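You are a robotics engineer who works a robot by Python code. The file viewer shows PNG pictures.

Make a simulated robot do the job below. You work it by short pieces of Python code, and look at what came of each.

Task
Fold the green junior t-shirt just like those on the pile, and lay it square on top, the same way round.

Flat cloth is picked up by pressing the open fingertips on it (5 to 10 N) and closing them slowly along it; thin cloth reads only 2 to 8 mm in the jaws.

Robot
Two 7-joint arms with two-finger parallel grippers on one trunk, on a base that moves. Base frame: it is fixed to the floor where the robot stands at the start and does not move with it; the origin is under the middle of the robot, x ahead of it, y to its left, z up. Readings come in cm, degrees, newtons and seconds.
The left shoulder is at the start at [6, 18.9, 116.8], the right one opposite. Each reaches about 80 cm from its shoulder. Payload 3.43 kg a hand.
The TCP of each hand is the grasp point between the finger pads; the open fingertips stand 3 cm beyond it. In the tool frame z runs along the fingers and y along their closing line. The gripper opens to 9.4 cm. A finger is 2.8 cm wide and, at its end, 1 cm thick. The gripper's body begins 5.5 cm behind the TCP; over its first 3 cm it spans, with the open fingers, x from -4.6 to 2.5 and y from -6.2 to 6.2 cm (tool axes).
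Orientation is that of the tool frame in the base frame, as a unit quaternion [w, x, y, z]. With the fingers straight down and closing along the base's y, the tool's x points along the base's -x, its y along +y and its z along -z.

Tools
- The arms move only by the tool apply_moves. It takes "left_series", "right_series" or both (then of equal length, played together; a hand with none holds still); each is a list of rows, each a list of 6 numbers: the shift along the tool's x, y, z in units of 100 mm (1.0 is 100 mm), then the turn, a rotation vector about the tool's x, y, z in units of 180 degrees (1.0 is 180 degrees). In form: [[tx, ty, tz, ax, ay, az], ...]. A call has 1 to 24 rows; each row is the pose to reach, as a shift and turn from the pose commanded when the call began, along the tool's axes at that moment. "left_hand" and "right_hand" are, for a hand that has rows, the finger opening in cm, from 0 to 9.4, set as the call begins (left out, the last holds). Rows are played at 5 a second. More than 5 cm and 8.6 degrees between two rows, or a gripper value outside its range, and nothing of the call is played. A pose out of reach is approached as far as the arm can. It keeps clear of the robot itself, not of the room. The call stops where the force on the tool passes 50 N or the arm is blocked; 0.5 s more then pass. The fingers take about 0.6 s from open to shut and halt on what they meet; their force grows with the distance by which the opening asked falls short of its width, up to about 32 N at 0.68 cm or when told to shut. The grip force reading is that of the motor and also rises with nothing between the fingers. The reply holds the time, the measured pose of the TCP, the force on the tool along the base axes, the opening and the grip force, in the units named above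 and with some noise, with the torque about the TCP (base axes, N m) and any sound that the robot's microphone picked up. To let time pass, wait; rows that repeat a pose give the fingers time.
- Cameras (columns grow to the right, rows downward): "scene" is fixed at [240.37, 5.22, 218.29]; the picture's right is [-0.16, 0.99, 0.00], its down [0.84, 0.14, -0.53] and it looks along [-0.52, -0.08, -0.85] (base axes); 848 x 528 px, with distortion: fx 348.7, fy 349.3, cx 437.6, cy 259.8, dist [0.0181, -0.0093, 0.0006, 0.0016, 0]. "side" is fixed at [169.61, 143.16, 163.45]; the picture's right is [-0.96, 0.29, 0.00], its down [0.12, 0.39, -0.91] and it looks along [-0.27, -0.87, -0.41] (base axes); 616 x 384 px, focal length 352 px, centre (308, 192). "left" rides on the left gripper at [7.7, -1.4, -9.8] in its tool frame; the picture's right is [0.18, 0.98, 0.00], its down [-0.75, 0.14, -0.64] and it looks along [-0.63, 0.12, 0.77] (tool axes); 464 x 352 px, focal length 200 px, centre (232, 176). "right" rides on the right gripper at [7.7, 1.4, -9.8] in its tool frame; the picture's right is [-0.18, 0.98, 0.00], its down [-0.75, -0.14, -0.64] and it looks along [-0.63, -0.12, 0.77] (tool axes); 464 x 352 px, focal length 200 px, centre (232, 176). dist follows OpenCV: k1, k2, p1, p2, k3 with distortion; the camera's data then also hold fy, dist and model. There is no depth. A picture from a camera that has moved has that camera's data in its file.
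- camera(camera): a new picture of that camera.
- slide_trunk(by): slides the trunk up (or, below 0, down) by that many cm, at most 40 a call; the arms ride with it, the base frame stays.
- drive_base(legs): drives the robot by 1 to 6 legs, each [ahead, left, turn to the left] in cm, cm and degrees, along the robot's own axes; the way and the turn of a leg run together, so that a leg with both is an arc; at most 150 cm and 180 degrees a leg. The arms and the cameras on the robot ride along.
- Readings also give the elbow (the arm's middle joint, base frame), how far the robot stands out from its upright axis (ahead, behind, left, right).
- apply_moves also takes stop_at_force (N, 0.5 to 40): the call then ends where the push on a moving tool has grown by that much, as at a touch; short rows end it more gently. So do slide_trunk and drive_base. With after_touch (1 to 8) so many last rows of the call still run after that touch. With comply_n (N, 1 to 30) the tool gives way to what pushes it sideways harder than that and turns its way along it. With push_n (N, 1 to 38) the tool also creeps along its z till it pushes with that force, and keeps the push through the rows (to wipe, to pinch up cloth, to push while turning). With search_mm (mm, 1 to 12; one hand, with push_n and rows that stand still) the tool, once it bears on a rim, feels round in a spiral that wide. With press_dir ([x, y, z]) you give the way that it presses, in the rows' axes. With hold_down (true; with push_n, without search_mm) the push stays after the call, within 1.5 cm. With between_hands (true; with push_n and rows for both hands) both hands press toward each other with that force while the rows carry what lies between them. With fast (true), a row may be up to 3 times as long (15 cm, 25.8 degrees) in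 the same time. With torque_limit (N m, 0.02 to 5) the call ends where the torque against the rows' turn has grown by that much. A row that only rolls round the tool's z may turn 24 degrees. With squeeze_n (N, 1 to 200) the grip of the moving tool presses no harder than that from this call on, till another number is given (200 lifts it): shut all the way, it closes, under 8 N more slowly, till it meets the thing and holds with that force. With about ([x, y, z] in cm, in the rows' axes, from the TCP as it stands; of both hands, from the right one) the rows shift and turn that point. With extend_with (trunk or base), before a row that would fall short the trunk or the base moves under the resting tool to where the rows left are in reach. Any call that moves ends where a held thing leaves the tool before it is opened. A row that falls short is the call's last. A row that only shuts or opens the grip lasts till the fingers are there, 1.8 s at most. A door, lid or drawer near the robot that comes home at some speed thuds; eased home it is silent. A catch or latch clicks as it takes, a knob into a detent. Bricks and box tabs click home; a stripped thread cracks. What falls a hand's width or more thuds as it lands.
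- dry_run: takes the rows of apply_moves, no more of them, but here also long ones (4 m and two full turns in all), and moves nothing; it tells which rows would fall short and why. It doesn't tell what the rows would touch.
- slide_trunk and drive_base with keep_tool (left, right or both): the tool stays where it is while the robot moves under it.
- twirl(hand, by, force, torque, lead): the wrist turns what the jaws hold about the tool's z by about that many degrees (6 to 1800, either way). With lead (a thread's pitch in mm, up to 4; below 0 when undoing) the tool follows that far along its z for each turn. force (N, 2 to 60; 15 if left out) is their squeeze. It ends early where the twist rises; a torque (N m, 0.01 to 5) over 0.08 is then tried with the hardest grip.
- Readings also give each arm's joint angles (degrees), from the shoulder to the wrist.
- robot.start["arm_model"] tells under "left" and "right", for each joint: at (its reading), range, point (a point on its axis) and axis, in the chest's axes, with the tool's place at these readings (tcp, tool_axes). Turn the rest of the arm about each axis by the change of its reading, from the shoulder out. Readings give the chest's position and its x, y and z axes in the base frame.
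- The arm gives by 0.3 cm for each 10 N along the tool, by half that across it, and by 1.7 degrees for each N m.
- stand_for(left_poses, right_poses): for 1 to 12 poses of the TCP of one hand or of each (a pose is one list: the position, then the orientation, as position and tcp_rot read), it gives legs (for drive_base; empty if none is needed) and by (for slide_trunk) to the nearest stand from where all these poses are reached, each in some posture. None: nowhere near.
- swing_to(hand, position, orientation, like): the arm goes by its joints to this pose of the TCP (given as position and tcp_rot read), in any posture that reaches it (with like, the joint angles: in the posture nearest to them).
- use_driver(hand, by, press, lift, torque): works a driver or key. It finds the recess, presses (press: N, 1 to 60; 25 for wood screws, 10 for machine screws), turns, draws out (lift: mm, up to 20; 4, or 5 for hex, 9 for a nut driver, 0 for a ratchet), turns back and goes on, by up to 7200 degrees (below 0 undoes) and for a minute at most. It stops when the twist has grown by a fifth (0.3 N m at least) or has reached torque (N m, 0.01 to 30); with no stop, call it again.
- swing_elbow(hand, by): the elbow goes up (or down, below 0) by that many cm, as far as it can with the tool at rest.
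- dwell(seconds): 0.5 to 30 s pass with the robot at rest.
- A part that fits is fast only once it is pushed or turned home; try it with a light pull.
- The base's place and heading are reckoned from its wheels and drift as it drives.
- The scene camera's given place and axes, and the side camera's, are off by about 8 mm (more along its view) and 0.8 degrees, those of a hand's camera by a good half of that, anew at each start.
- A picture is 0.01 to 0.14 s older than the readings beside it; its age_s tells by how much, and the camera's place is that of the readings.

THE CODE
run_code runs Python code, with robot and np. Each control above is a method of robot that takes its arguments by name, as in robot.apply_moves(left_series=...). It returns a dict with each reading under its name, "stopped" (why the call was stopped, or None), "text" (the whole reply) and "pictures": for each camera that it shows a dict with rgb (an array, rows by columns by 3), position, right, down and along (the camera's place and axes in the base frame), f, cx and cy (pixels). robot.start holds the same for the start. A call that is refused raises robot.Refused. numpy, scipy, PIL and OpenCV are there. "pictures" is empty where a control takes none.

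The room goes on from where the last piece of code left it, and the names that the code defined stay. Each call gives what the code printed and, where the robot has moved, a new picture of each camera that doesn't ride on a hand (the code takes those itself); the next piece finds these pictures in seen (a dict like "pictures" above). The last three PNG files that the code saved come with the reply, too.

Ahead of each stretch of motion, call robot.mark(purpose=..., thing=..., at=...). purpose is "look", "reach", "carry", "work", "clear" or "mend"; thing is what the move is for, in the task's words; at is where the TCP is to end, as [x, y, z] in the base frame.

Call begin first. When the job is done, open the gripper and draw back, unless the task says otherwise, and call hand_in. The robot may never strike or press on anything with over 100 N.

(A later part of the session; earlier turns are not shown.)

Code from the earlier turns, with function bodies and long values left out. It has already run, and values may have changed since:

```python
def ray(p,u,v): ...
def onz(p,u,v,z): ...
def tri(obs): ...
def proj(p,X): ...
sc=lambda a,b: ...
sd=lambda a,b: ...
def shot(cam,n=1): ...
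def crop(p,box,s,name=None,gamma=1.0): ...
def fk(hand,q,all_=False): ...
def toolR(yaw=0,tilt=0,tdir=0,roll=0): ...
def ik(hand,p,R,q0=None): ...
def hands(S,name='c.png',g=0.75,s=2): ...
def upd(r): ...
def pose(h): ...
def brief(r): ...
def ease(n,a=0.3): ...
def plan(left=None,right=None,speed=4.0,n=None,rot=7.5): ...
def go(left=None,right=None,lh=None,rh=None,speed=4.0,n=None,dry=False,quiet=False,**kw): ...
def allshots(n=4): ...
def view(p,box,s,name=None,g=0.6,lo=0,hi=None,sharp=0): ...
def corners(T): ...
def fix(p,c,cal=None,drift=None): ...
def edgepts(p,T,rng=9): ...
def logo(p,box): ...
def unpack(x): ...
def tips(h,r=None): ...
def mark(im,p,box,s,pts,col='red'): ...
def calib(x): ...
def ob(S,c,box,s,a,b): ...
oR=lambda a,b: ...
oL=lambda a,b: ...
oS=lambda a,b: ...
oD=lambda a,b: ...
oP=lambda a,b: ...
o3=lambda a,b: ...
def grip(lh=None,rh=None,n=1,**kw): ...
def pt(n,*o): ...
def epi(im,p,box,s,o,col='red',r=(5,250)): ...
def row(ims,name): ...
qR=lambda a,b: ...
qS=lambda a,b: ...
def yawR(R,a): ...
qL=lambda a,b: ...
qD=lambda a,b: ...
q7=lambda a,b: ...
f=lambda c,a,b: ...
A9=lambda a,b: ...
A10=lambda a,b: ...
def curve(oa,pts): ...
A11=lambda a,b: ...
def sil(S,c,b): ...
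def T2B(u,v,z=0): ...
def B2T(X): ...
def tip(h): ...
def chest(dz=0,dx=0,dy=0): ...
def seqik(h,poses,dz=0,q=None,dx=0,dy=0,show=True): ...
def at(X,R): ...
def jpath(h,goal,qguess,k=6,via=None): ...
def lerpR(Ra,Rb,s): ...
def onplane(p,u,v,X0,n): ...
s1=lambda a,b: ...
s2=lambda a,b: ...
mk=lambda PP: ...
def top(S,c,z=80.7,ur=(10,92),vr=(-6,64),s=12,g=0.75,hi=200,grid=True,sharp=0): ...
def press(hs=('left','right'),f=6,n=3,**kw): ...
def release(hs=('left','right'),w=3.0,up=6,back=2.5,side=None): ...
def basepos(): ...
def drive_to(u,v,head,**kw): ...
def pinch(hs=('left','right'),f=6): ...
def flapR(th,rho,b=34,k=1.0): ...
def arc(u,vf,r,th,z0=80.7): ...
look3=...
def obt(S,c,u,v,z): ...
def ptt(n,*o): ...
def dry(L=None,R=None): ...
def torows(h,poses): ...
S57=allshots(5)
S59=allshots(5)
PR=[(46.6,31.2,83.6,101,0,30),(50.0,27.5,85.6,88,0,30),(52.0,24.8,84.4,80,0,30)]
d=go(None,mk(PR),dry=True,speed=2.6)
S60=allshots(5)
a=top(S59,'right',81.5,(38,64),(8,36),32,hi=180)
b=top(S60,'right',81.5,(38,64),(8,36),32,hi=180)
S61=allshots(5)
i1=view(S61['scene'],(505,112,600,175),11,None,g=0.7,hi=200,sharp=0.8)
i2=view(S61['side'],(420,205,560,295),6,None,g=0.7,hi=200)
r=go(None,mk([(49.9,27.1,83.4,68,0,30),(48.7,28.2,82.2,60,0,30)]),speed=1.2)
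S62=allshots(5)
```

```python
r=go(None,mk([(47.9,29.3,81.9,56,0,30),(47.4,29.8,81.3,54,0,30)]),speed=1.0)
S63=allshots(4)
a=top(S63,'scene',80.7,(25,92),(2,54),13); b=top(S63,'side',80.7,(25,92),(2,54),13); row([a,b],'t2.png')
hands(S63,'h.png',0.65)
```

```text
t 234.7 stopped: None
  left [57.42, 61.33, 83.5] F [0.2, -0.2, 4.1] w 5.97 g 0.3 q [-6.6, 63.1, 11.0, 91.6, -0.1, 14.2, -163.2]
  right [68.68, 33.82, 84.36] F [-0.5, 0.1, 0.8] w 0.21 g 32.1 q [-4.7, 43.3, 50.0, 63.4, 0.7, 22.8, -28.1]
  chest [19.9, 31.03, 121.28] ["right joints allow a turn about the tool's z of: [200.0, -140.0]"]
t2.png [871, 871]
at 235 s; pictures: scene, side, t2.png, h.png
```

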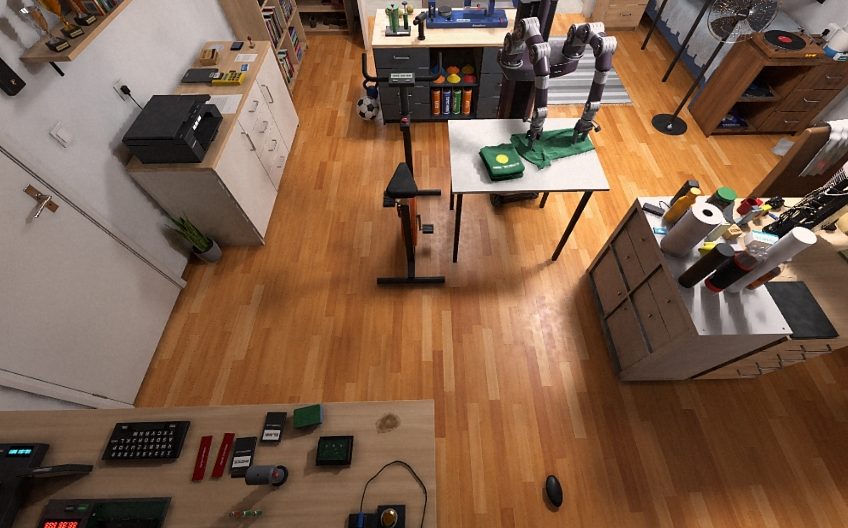

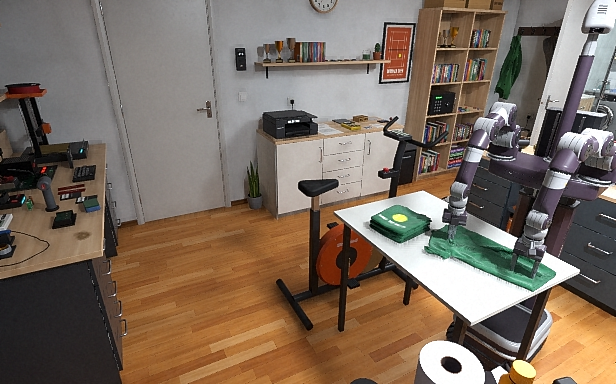

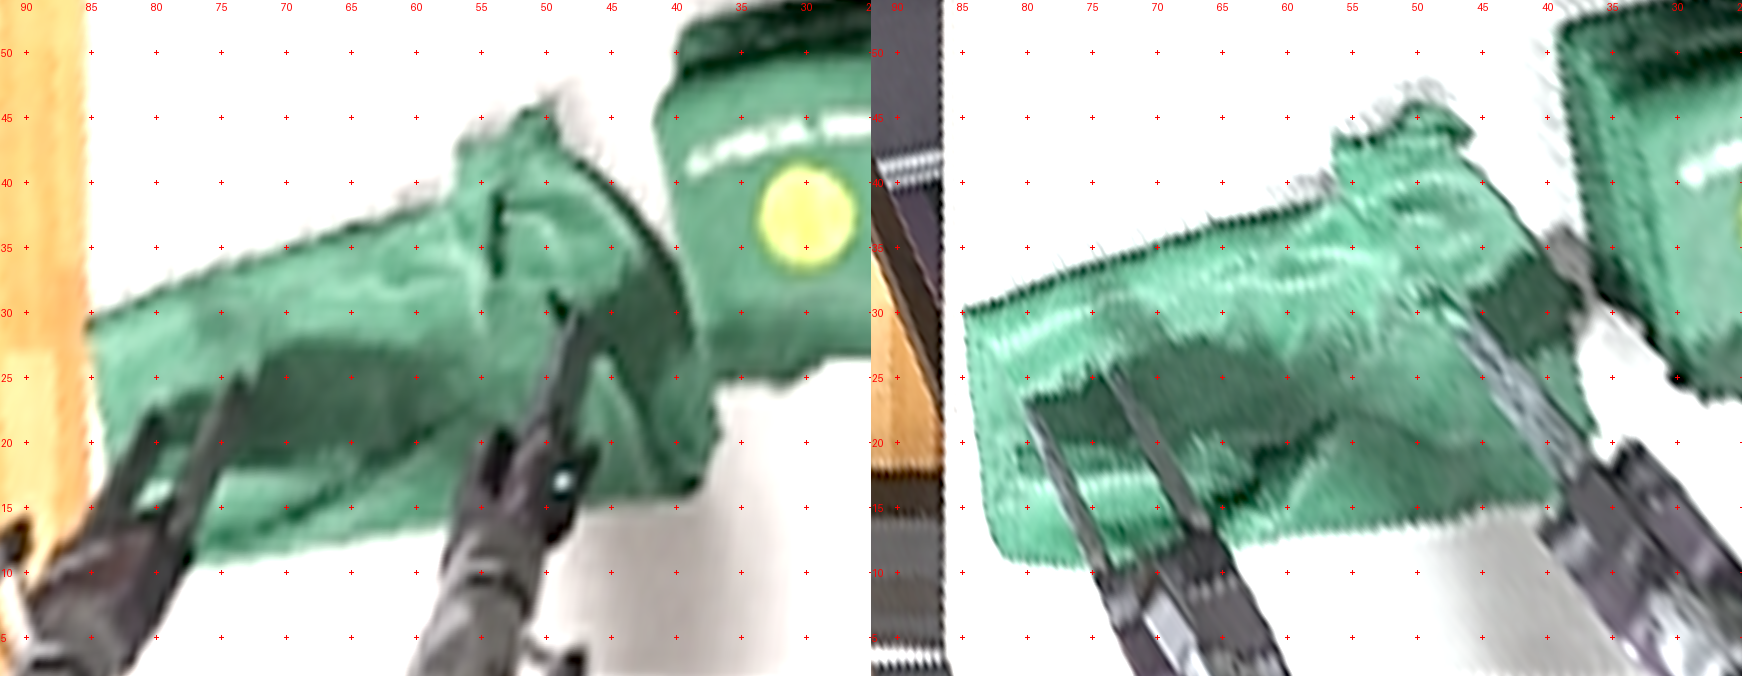

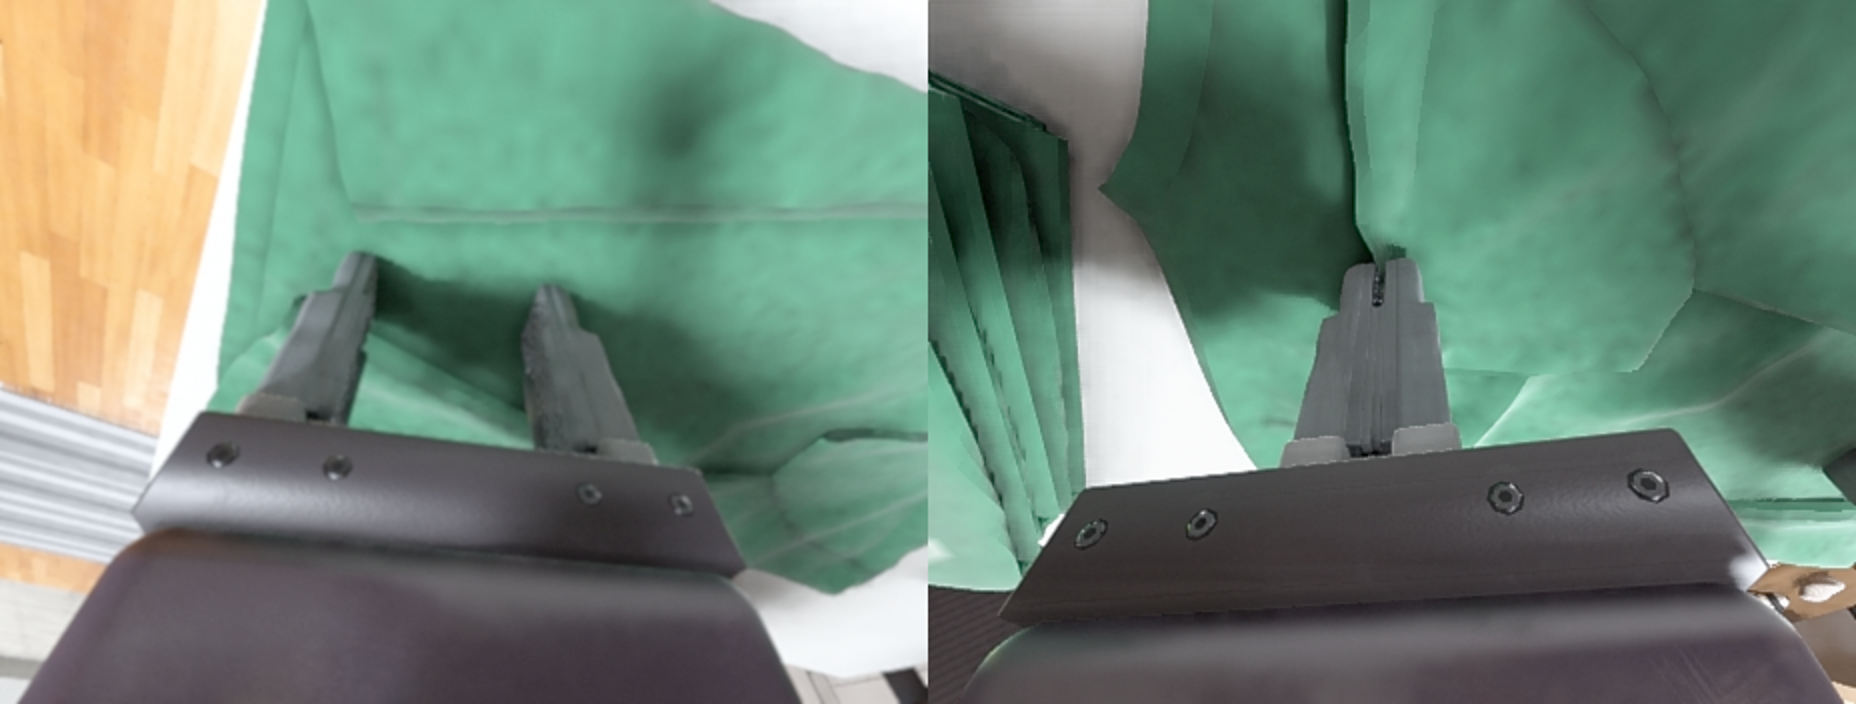

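```python
PR=[(47.4,29.9,81.5,54,0,30),(47.5,31,84.0,60,0,30),(48.8,38,87.0,84,3,28),(50.3,44.3,86.6,104,9,26)]
d=go(None,mk(PR),dry=True,speed=2.6)
if 'every row' in d['text']:
    robot.mark(purpose='reach',thing='green junior t-shirt (far cuff)',at=[float(x) for x in mk(PR)[-1][0].round(1)])
    r=go(None,mk(PR),speed=2.6,rh=3.2)
S64=allshots(6); look3(S64,vr=(2,54))
view(S64['right'],(100,20,400,230),6,'h.png',g=0.6,hi=190,sharp=0.5)
a=top(S57,'right',81.5,(42,66),(30,54),34,hi=180); b=top(S64,'right',81.5,(42,66),(30,54),34,hi=180)
row([a,b],'b.png')
```

```text
9 rows: every row is in reach
t 237.1 stopped: None
  left [57.42, 61.33, 83.5] F [0.3, 0.1, 3.9] w 5.97 g 0.1 q [-6.6, 63.0, 11.0, 91.7, -0.2, 14.1, -163.2]
  right [82.11, 38.91, 89.53] F [-0.1, 0.1, 0.4] w 3.21 g 0.0 q [-3.5, 59.4, 30.6, 42.9, -0.4, 38.1, -78.3]
  chest [19.93, 31.03, 121.25] ["right joints allow a turn about the tool's z of: [250.0, -90.0]"]
b.png [1045, 780]
t2.png [871, 871]
b.png [816, 816]
at 237 s; pictures: scene, side, t2.png, h.png, b.png
```

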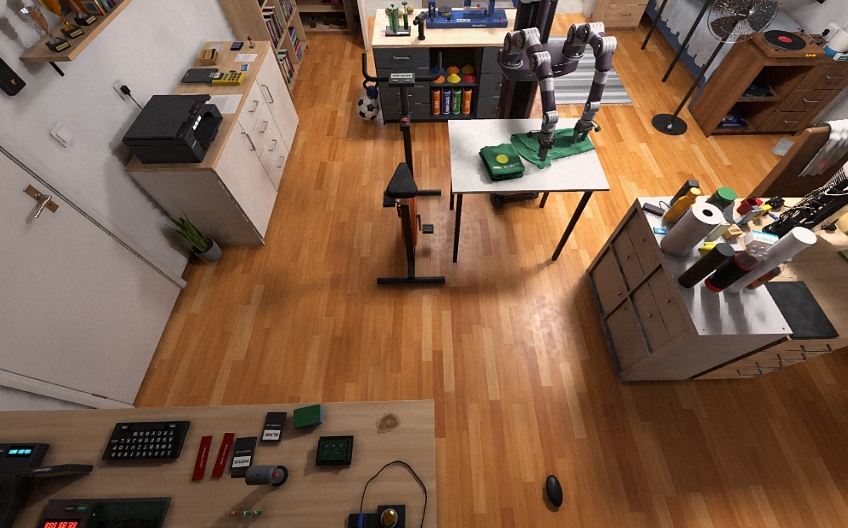

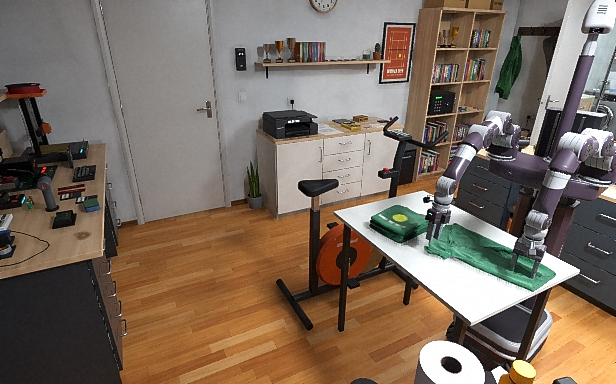

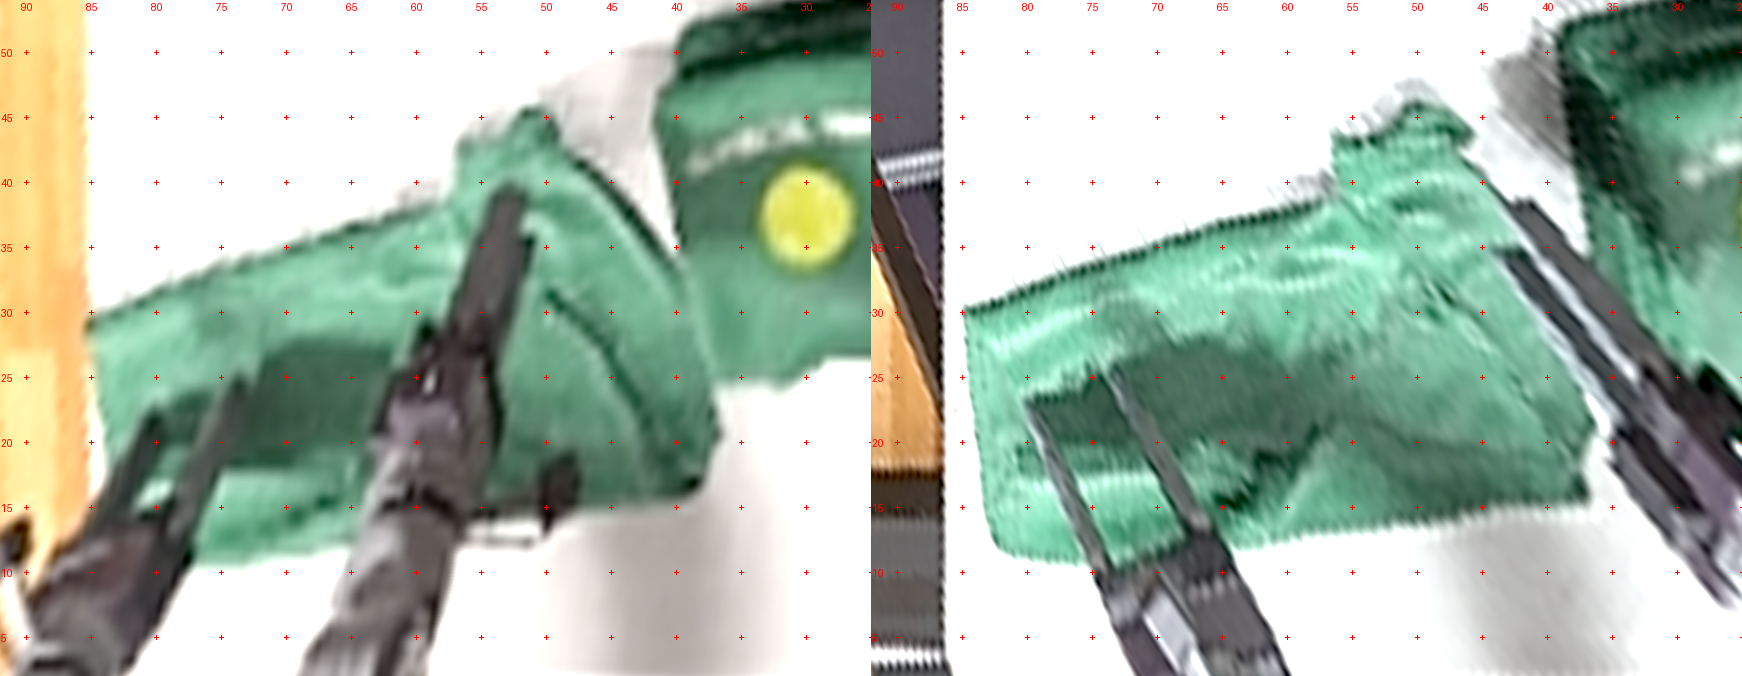

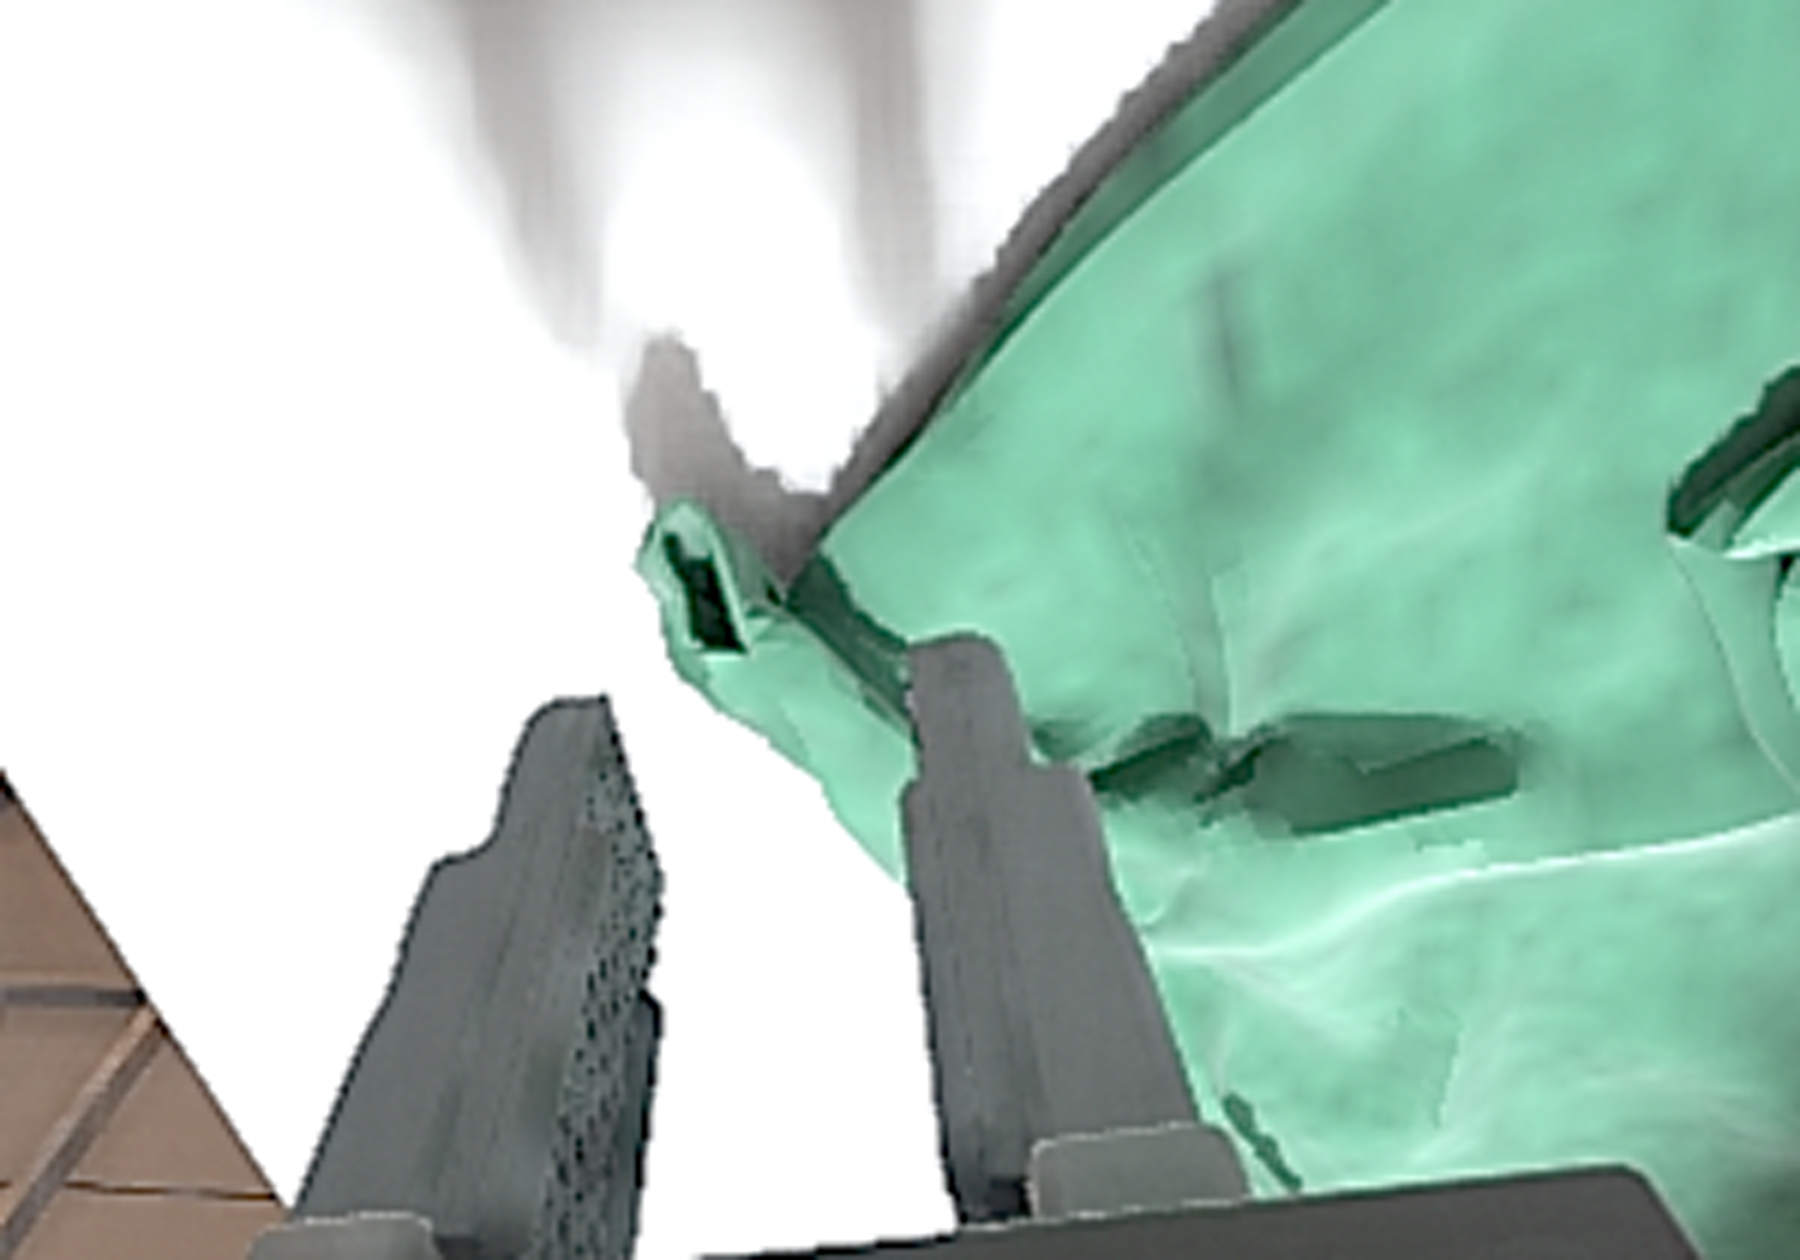

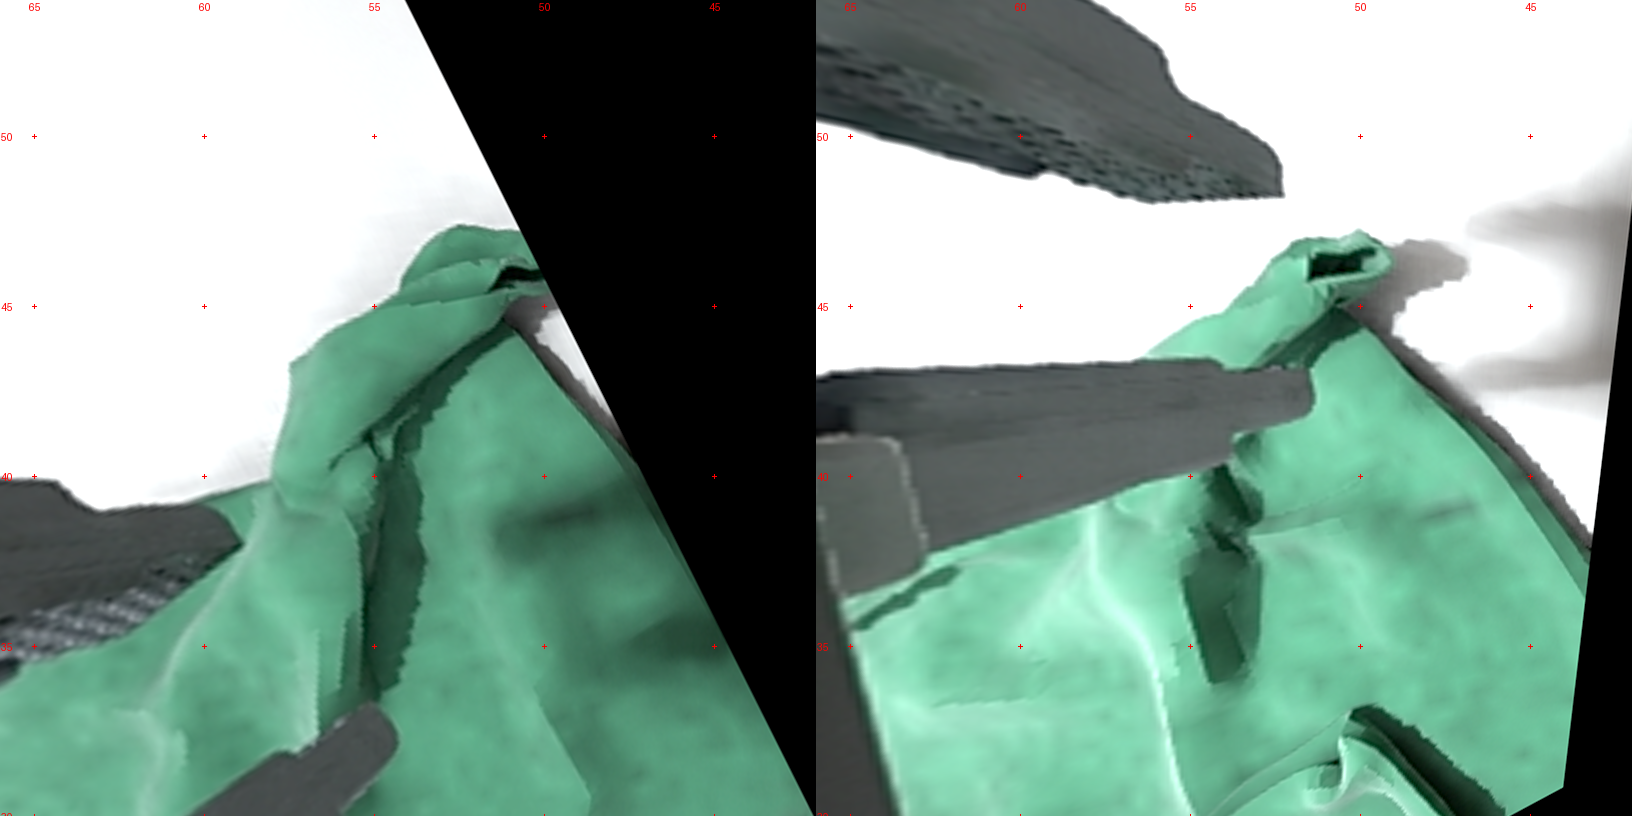

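```python
PL=[(75.8,23.9,84,-149,0,0),(68,27,85.5,-156,0,0),(62,30,83.5,-160,0,0),(61.6,30.2,80.9,-160,0,0)]
PR=[(50.0,44.8,86.2,104,9,26),(49.6,45.4,85.2,104,10,26),(49.3,45.8,83.6,104,11,26),(49.3,45.9,81.9,104,12,26)]
d=go(mk(PL),mk(PR),dry=True,speed=2.8)
d2=dry(mk(PL+[PL[-1]]),mk(PR+[(52.3,49.6,82.2,118,24,26)]))
if 'every row' in d['text'] and 'every row' in d2['text']:
    robot.mark(purpose='mend',thing='green junior t-shirt (pull the pleat out of the far cuff)',at=[float(x) for x in mk(PR)[-1][0].round(1)])
    r=go(mk(PL),mk(PR),speed=2.8,quiet=True)
    r=press(('left',),5,10)
    r=grip(rh=0,n=1,squeeze_n=30)
S65=allshots(4)
view(S65['right'],(100,20,400,230),6,'h.png',g=0.6,hi=190,sharp=0.5)
```

```text
10 rows: every row is in reach
every row is in reach
t 242.4 stopped: None
  left [66.64, 47.88, 83.57] F [-1.1, -0.6, 4.7] w 5.97 g 0.1 q [-25.1, 73.7, 4.3, 71.3, -0.3, 30.6, -156.5]
  right [83.62, 38.35, 84.8] F [-0.1, 0.1, 0.7] w 3.21 g 0.0 q [-2.1, 68.5, 28.9, 37.4, 0.8, 33.1, -80.7]
  chest [19.9, 30.95, 121.26] ["left joints allow a turn about the tool's z of: [10.0, -330.0]"]
  tips [('left', array([61.6, 30.2]), np.float64(80.57))]
t 243.0 stopped: None
  left [66.64, 47.88, 83.57] F [-1.0, -0.6, 4.6] w 5.97 g 0.0 q [-25.1, 73.7, 4.3, 71.3, -0.3, 30.6, -156.5]
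  right [83.63, 38.32, 84.79] F [-0.2, 0.1, 0.7] w 0.27 g 32.1 q [-2.0, 68.6, 28.8, 37.4, 0.9, 33.2, -80.8]
  chest [19.9, 30.94, 121.26] ["right joints allow a turn about the tool's z of: [250.0, -90.0]"]
at 243 s; pictures: scene, side, h.png
```

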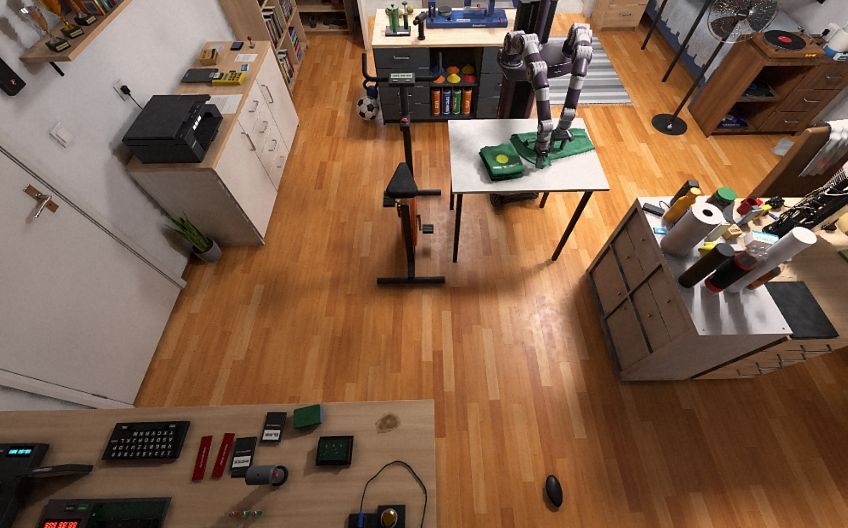

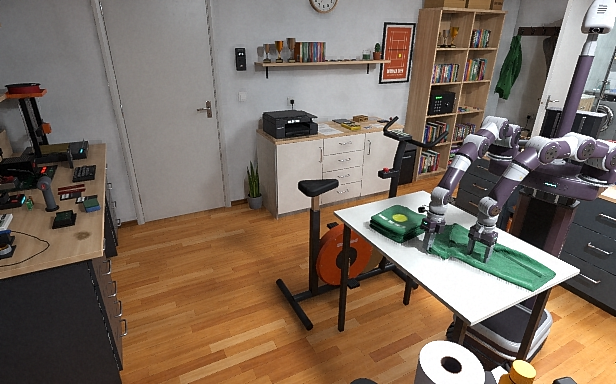

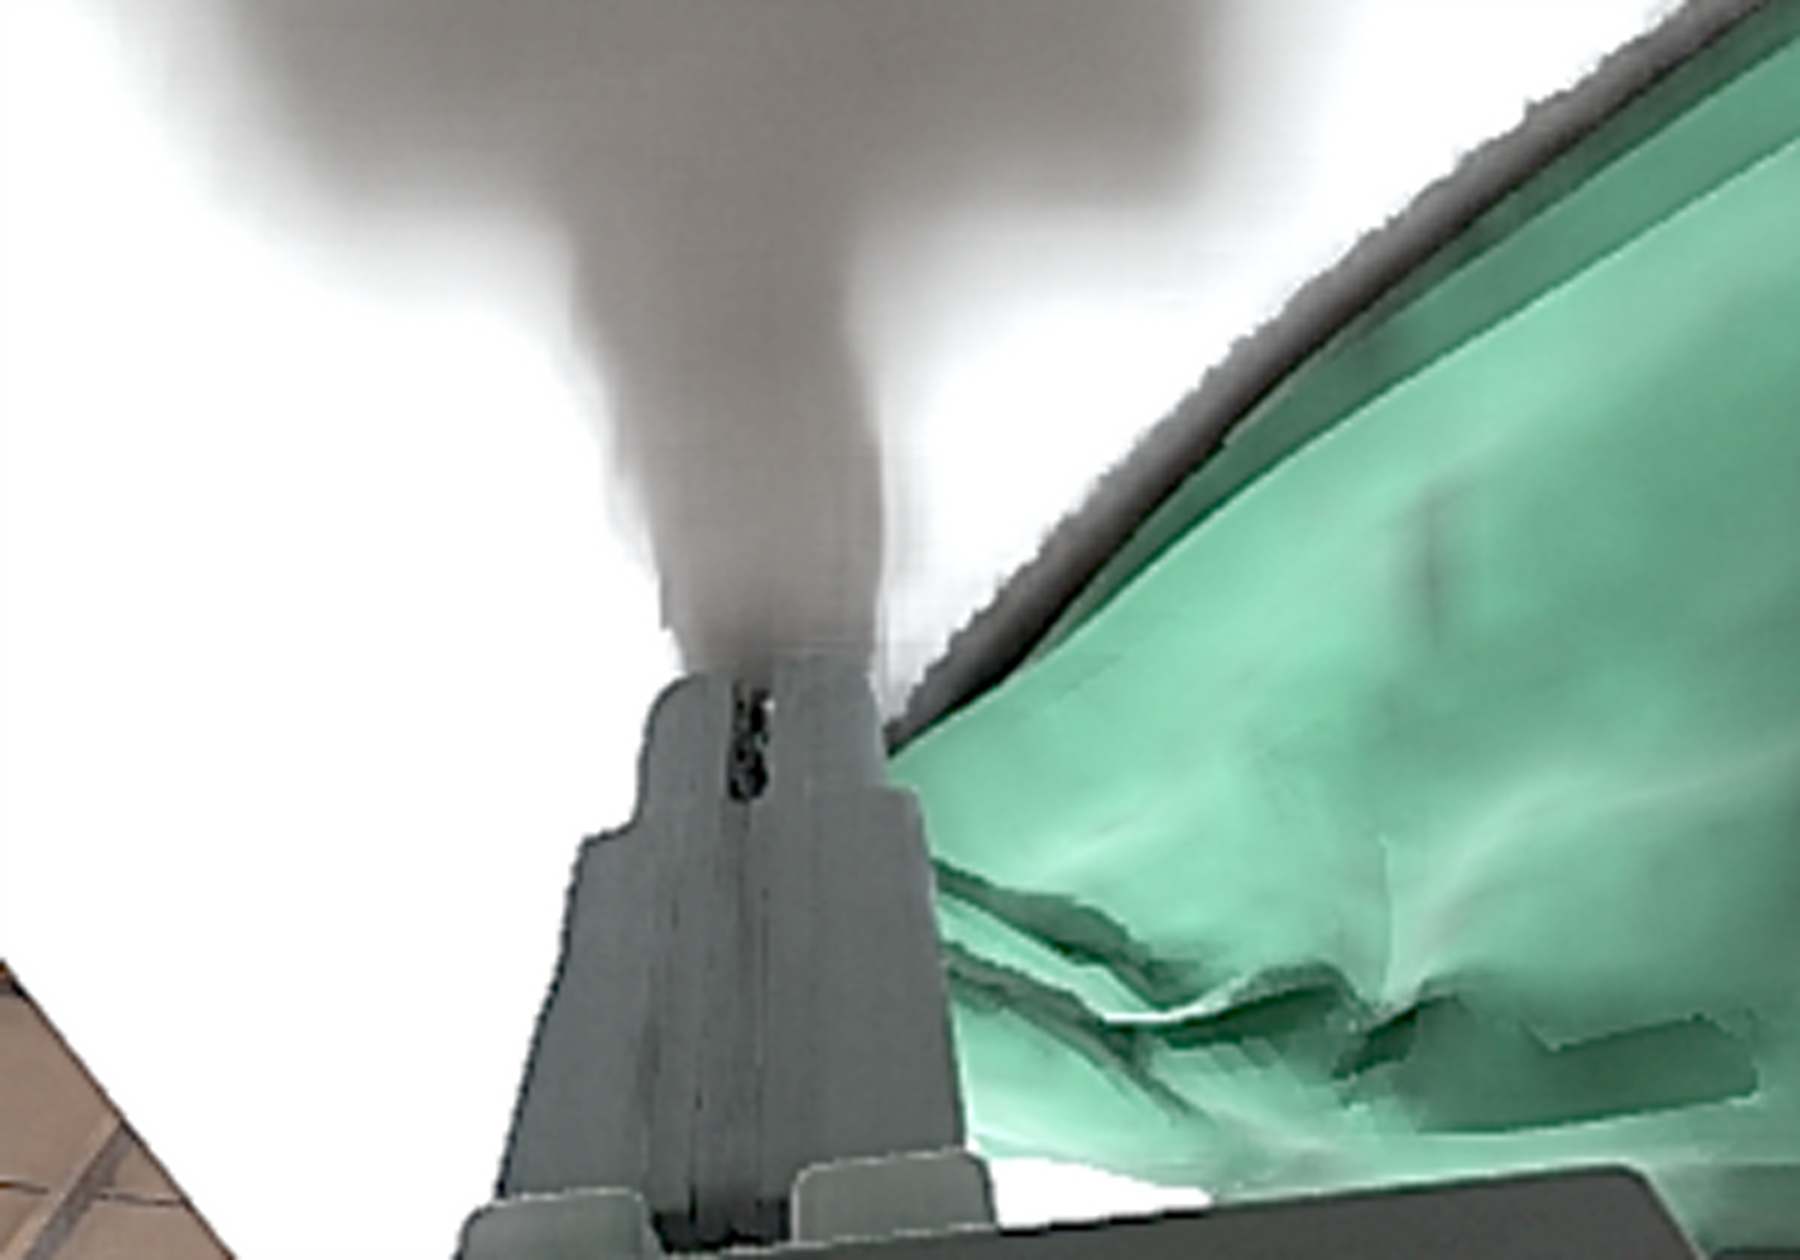

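```python
PR=[(50.8,47.4,82.6,118,18,26),(52.6,48.8,82.2,134,23,26)]
d=go(None,mk(PR),dry=True,speed=1.2)
if 'every row' in d['text']:
    r=go(None,mk(PR),speed=1.2)
S66=allshots(5); look3(S66,vr=(2,54))
i1=view(S66['scene'],(505,122,570,175),14,None,g=0.7,hi=200,sharp=0.8); i2=view(S66['side'],(415,215,495,275),12,None,g=0.7,hi=200)
row([i1,i2],'b.png')
```

```text
5 rows: every row is in reach
t 244.4 stopped: None
  left [66.65, 47.88, 83.57] F [-0.9, -0.4, 4.6] w 5.97 g 0.0 q [-25.1, 73.7, 4.3, 71.3, -0.3, 30.6, -156.4]
  right [85.47, 41.76, 85.01] F [-0.4, -0.1, 0.9] w 0.27 g 31.9 q [-4.4, 68.1, 31.6, 36.6, 0.5, 20.3, -108.4]
  chest [19.9, 30.95, 121.26] ["right joints allow a turn about the tool's z of: [280.0, -60.0]"]
b.png [1045, 780]
t2.png [871, 871]
b.png [910, 960]
at 245 s; pictures: scene, side, h.png, t2.png, b.png
```

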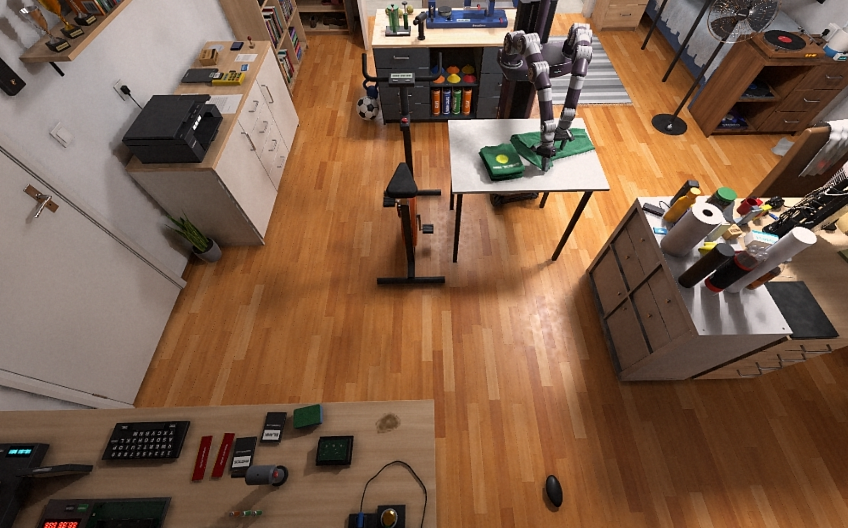

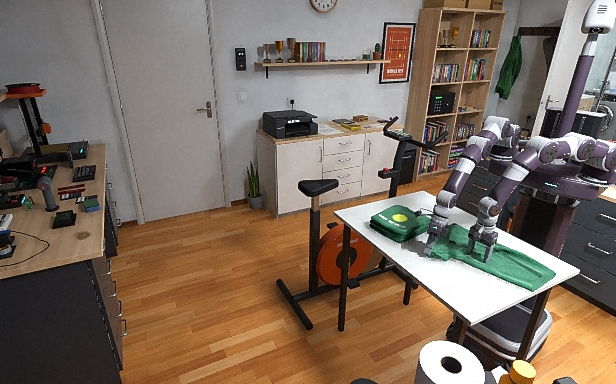

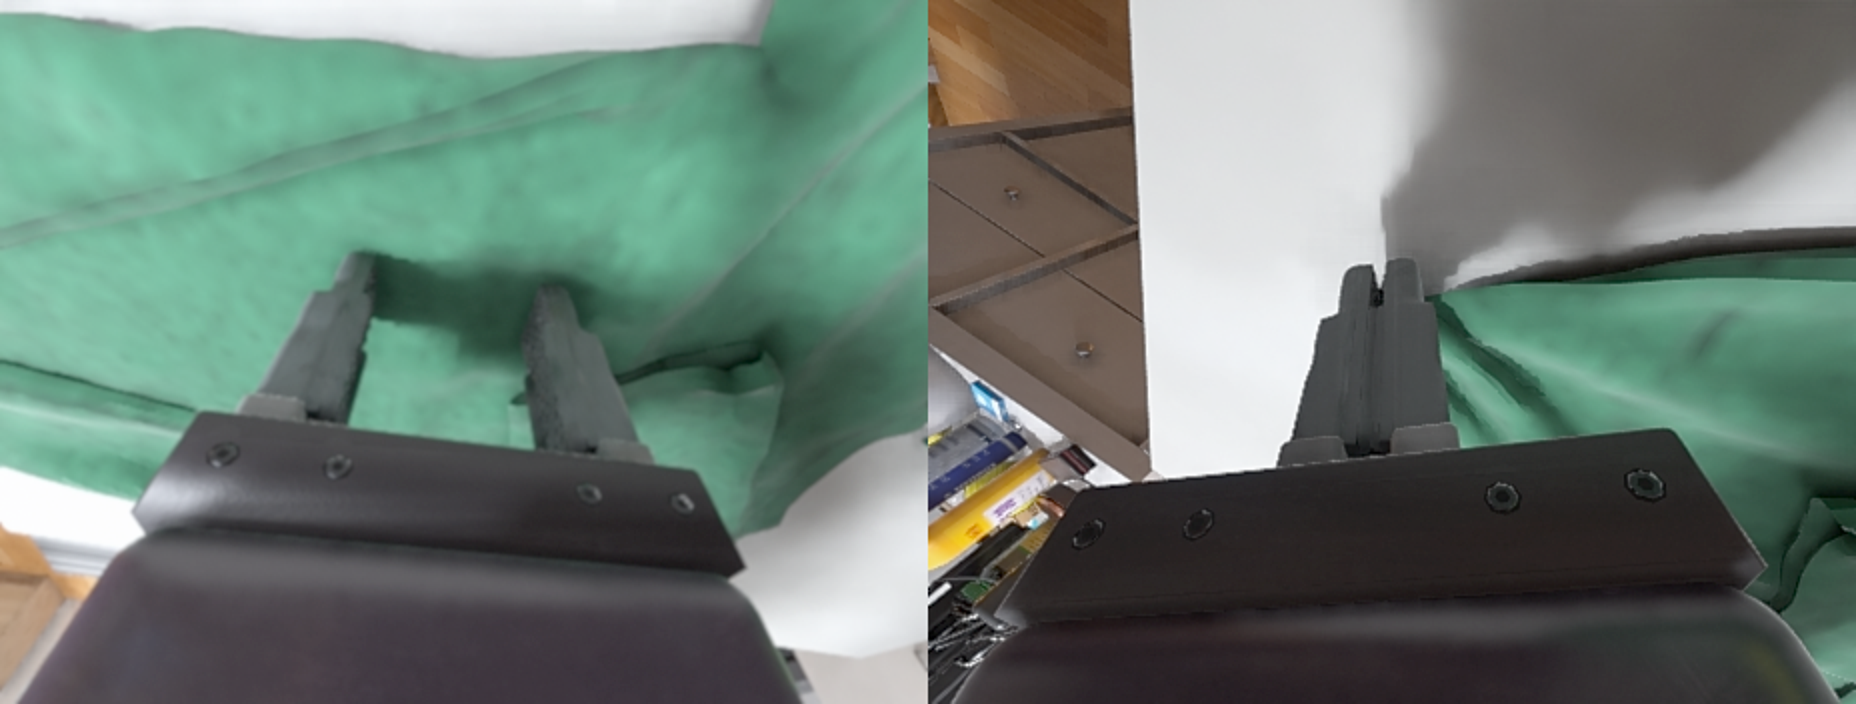

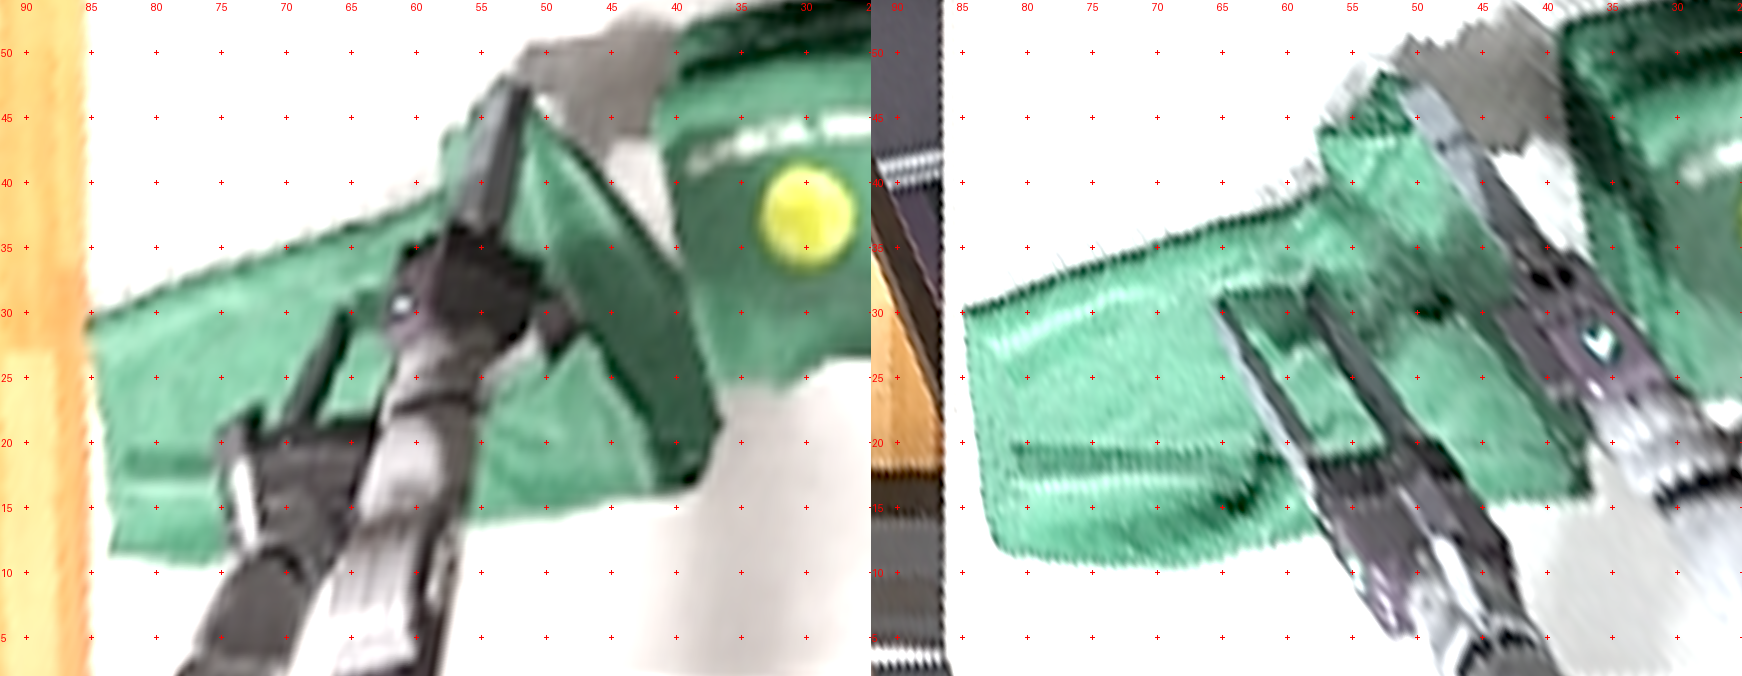

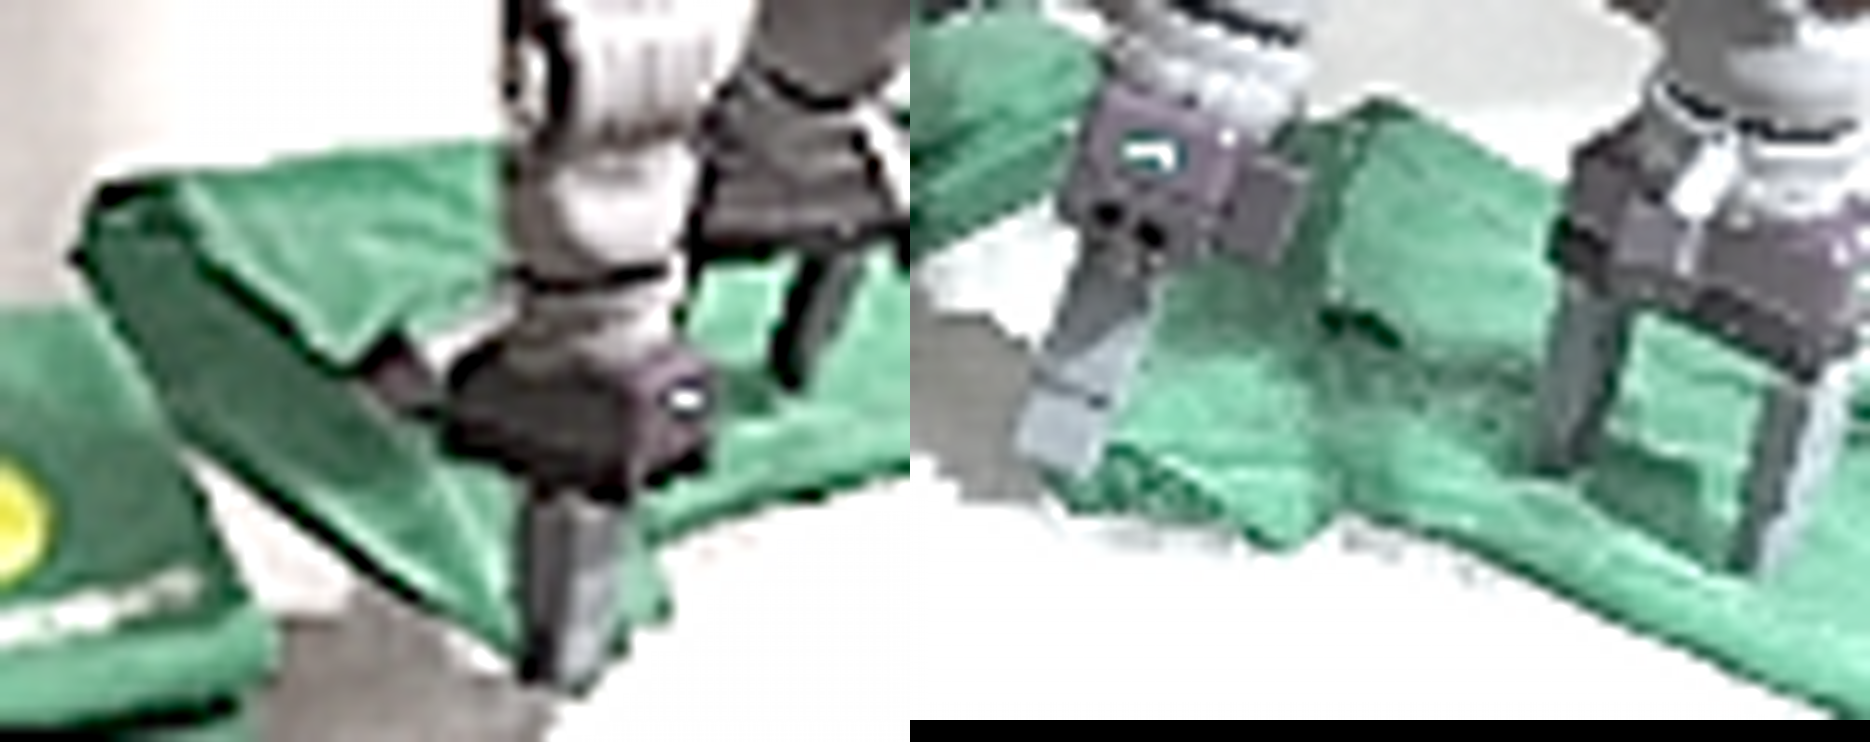

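```python
PR=[(52.6,48.4,84.0,133,21,26),(52.4,46.8,86.4,130,17,27),(51.7,42,88.8,122,9,28),(50.8,35.1,89.2,109,2,30),(49.9,28.2,87.8,96,-2,31),(49.3,23.3,84.6,86,-2,33),(49.15,22.3,82.6,84,-2,33)]
PL=[(63,30,84,-160,0,0),(70,28.5,86,-154,0,0),(78.5,27.6,84.5,-149,0,0),(79.8,27.4,81.6,-148,0,0),(79.8,27.4,80.95,-148,0,0),(79.8,27.4,80.9,-148,0,0),(79.8,27.4,80.88,-148,0,0)]
d=go(mk(PL),mk(PR),dry=True,speed=2.6)
if 'every row' in d['text']:
    robot.mark(purpose='work',thing='green junior t-shirt (fold the far side with its sleeve onto the back)',at=[float(x) for x in mk(PR)[-1][0].round(1)])
    r=go(mk(PL),mk(PR),speed=2.6,lh=3.0)
S67=allshots(5); look3(S67)
```

```text
20 rows: every row is in reach
t 249.1 stopped: None
  left [60.53, 65.37, 83.79] F [0.0, -0.2, 3.3] w 2.97 g 0.1 q [-2.6, 67.5, 8.0, 81.7, -0.1, 22.9, -166.9]
  right [61.01, 34.31, 85.6] F [-0.1, 0.0, 0.6] w 0.27 g 31.8 q [-11.4, 31.5, 58.8, 74.0, -0.5, 17.6, -50.3]
  chest [19.87, 31.05, 121.26] ["left joints allow a turn about the tool's z of: [0.0, -340.0]", "right joints allow a turn about the tool's z of: [220.0, -120.0]"]
b.png [1045, 780]
t2.png [871, 871]
at 249 s; pictures: scene, side, h.png, b.png, t2.png
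```

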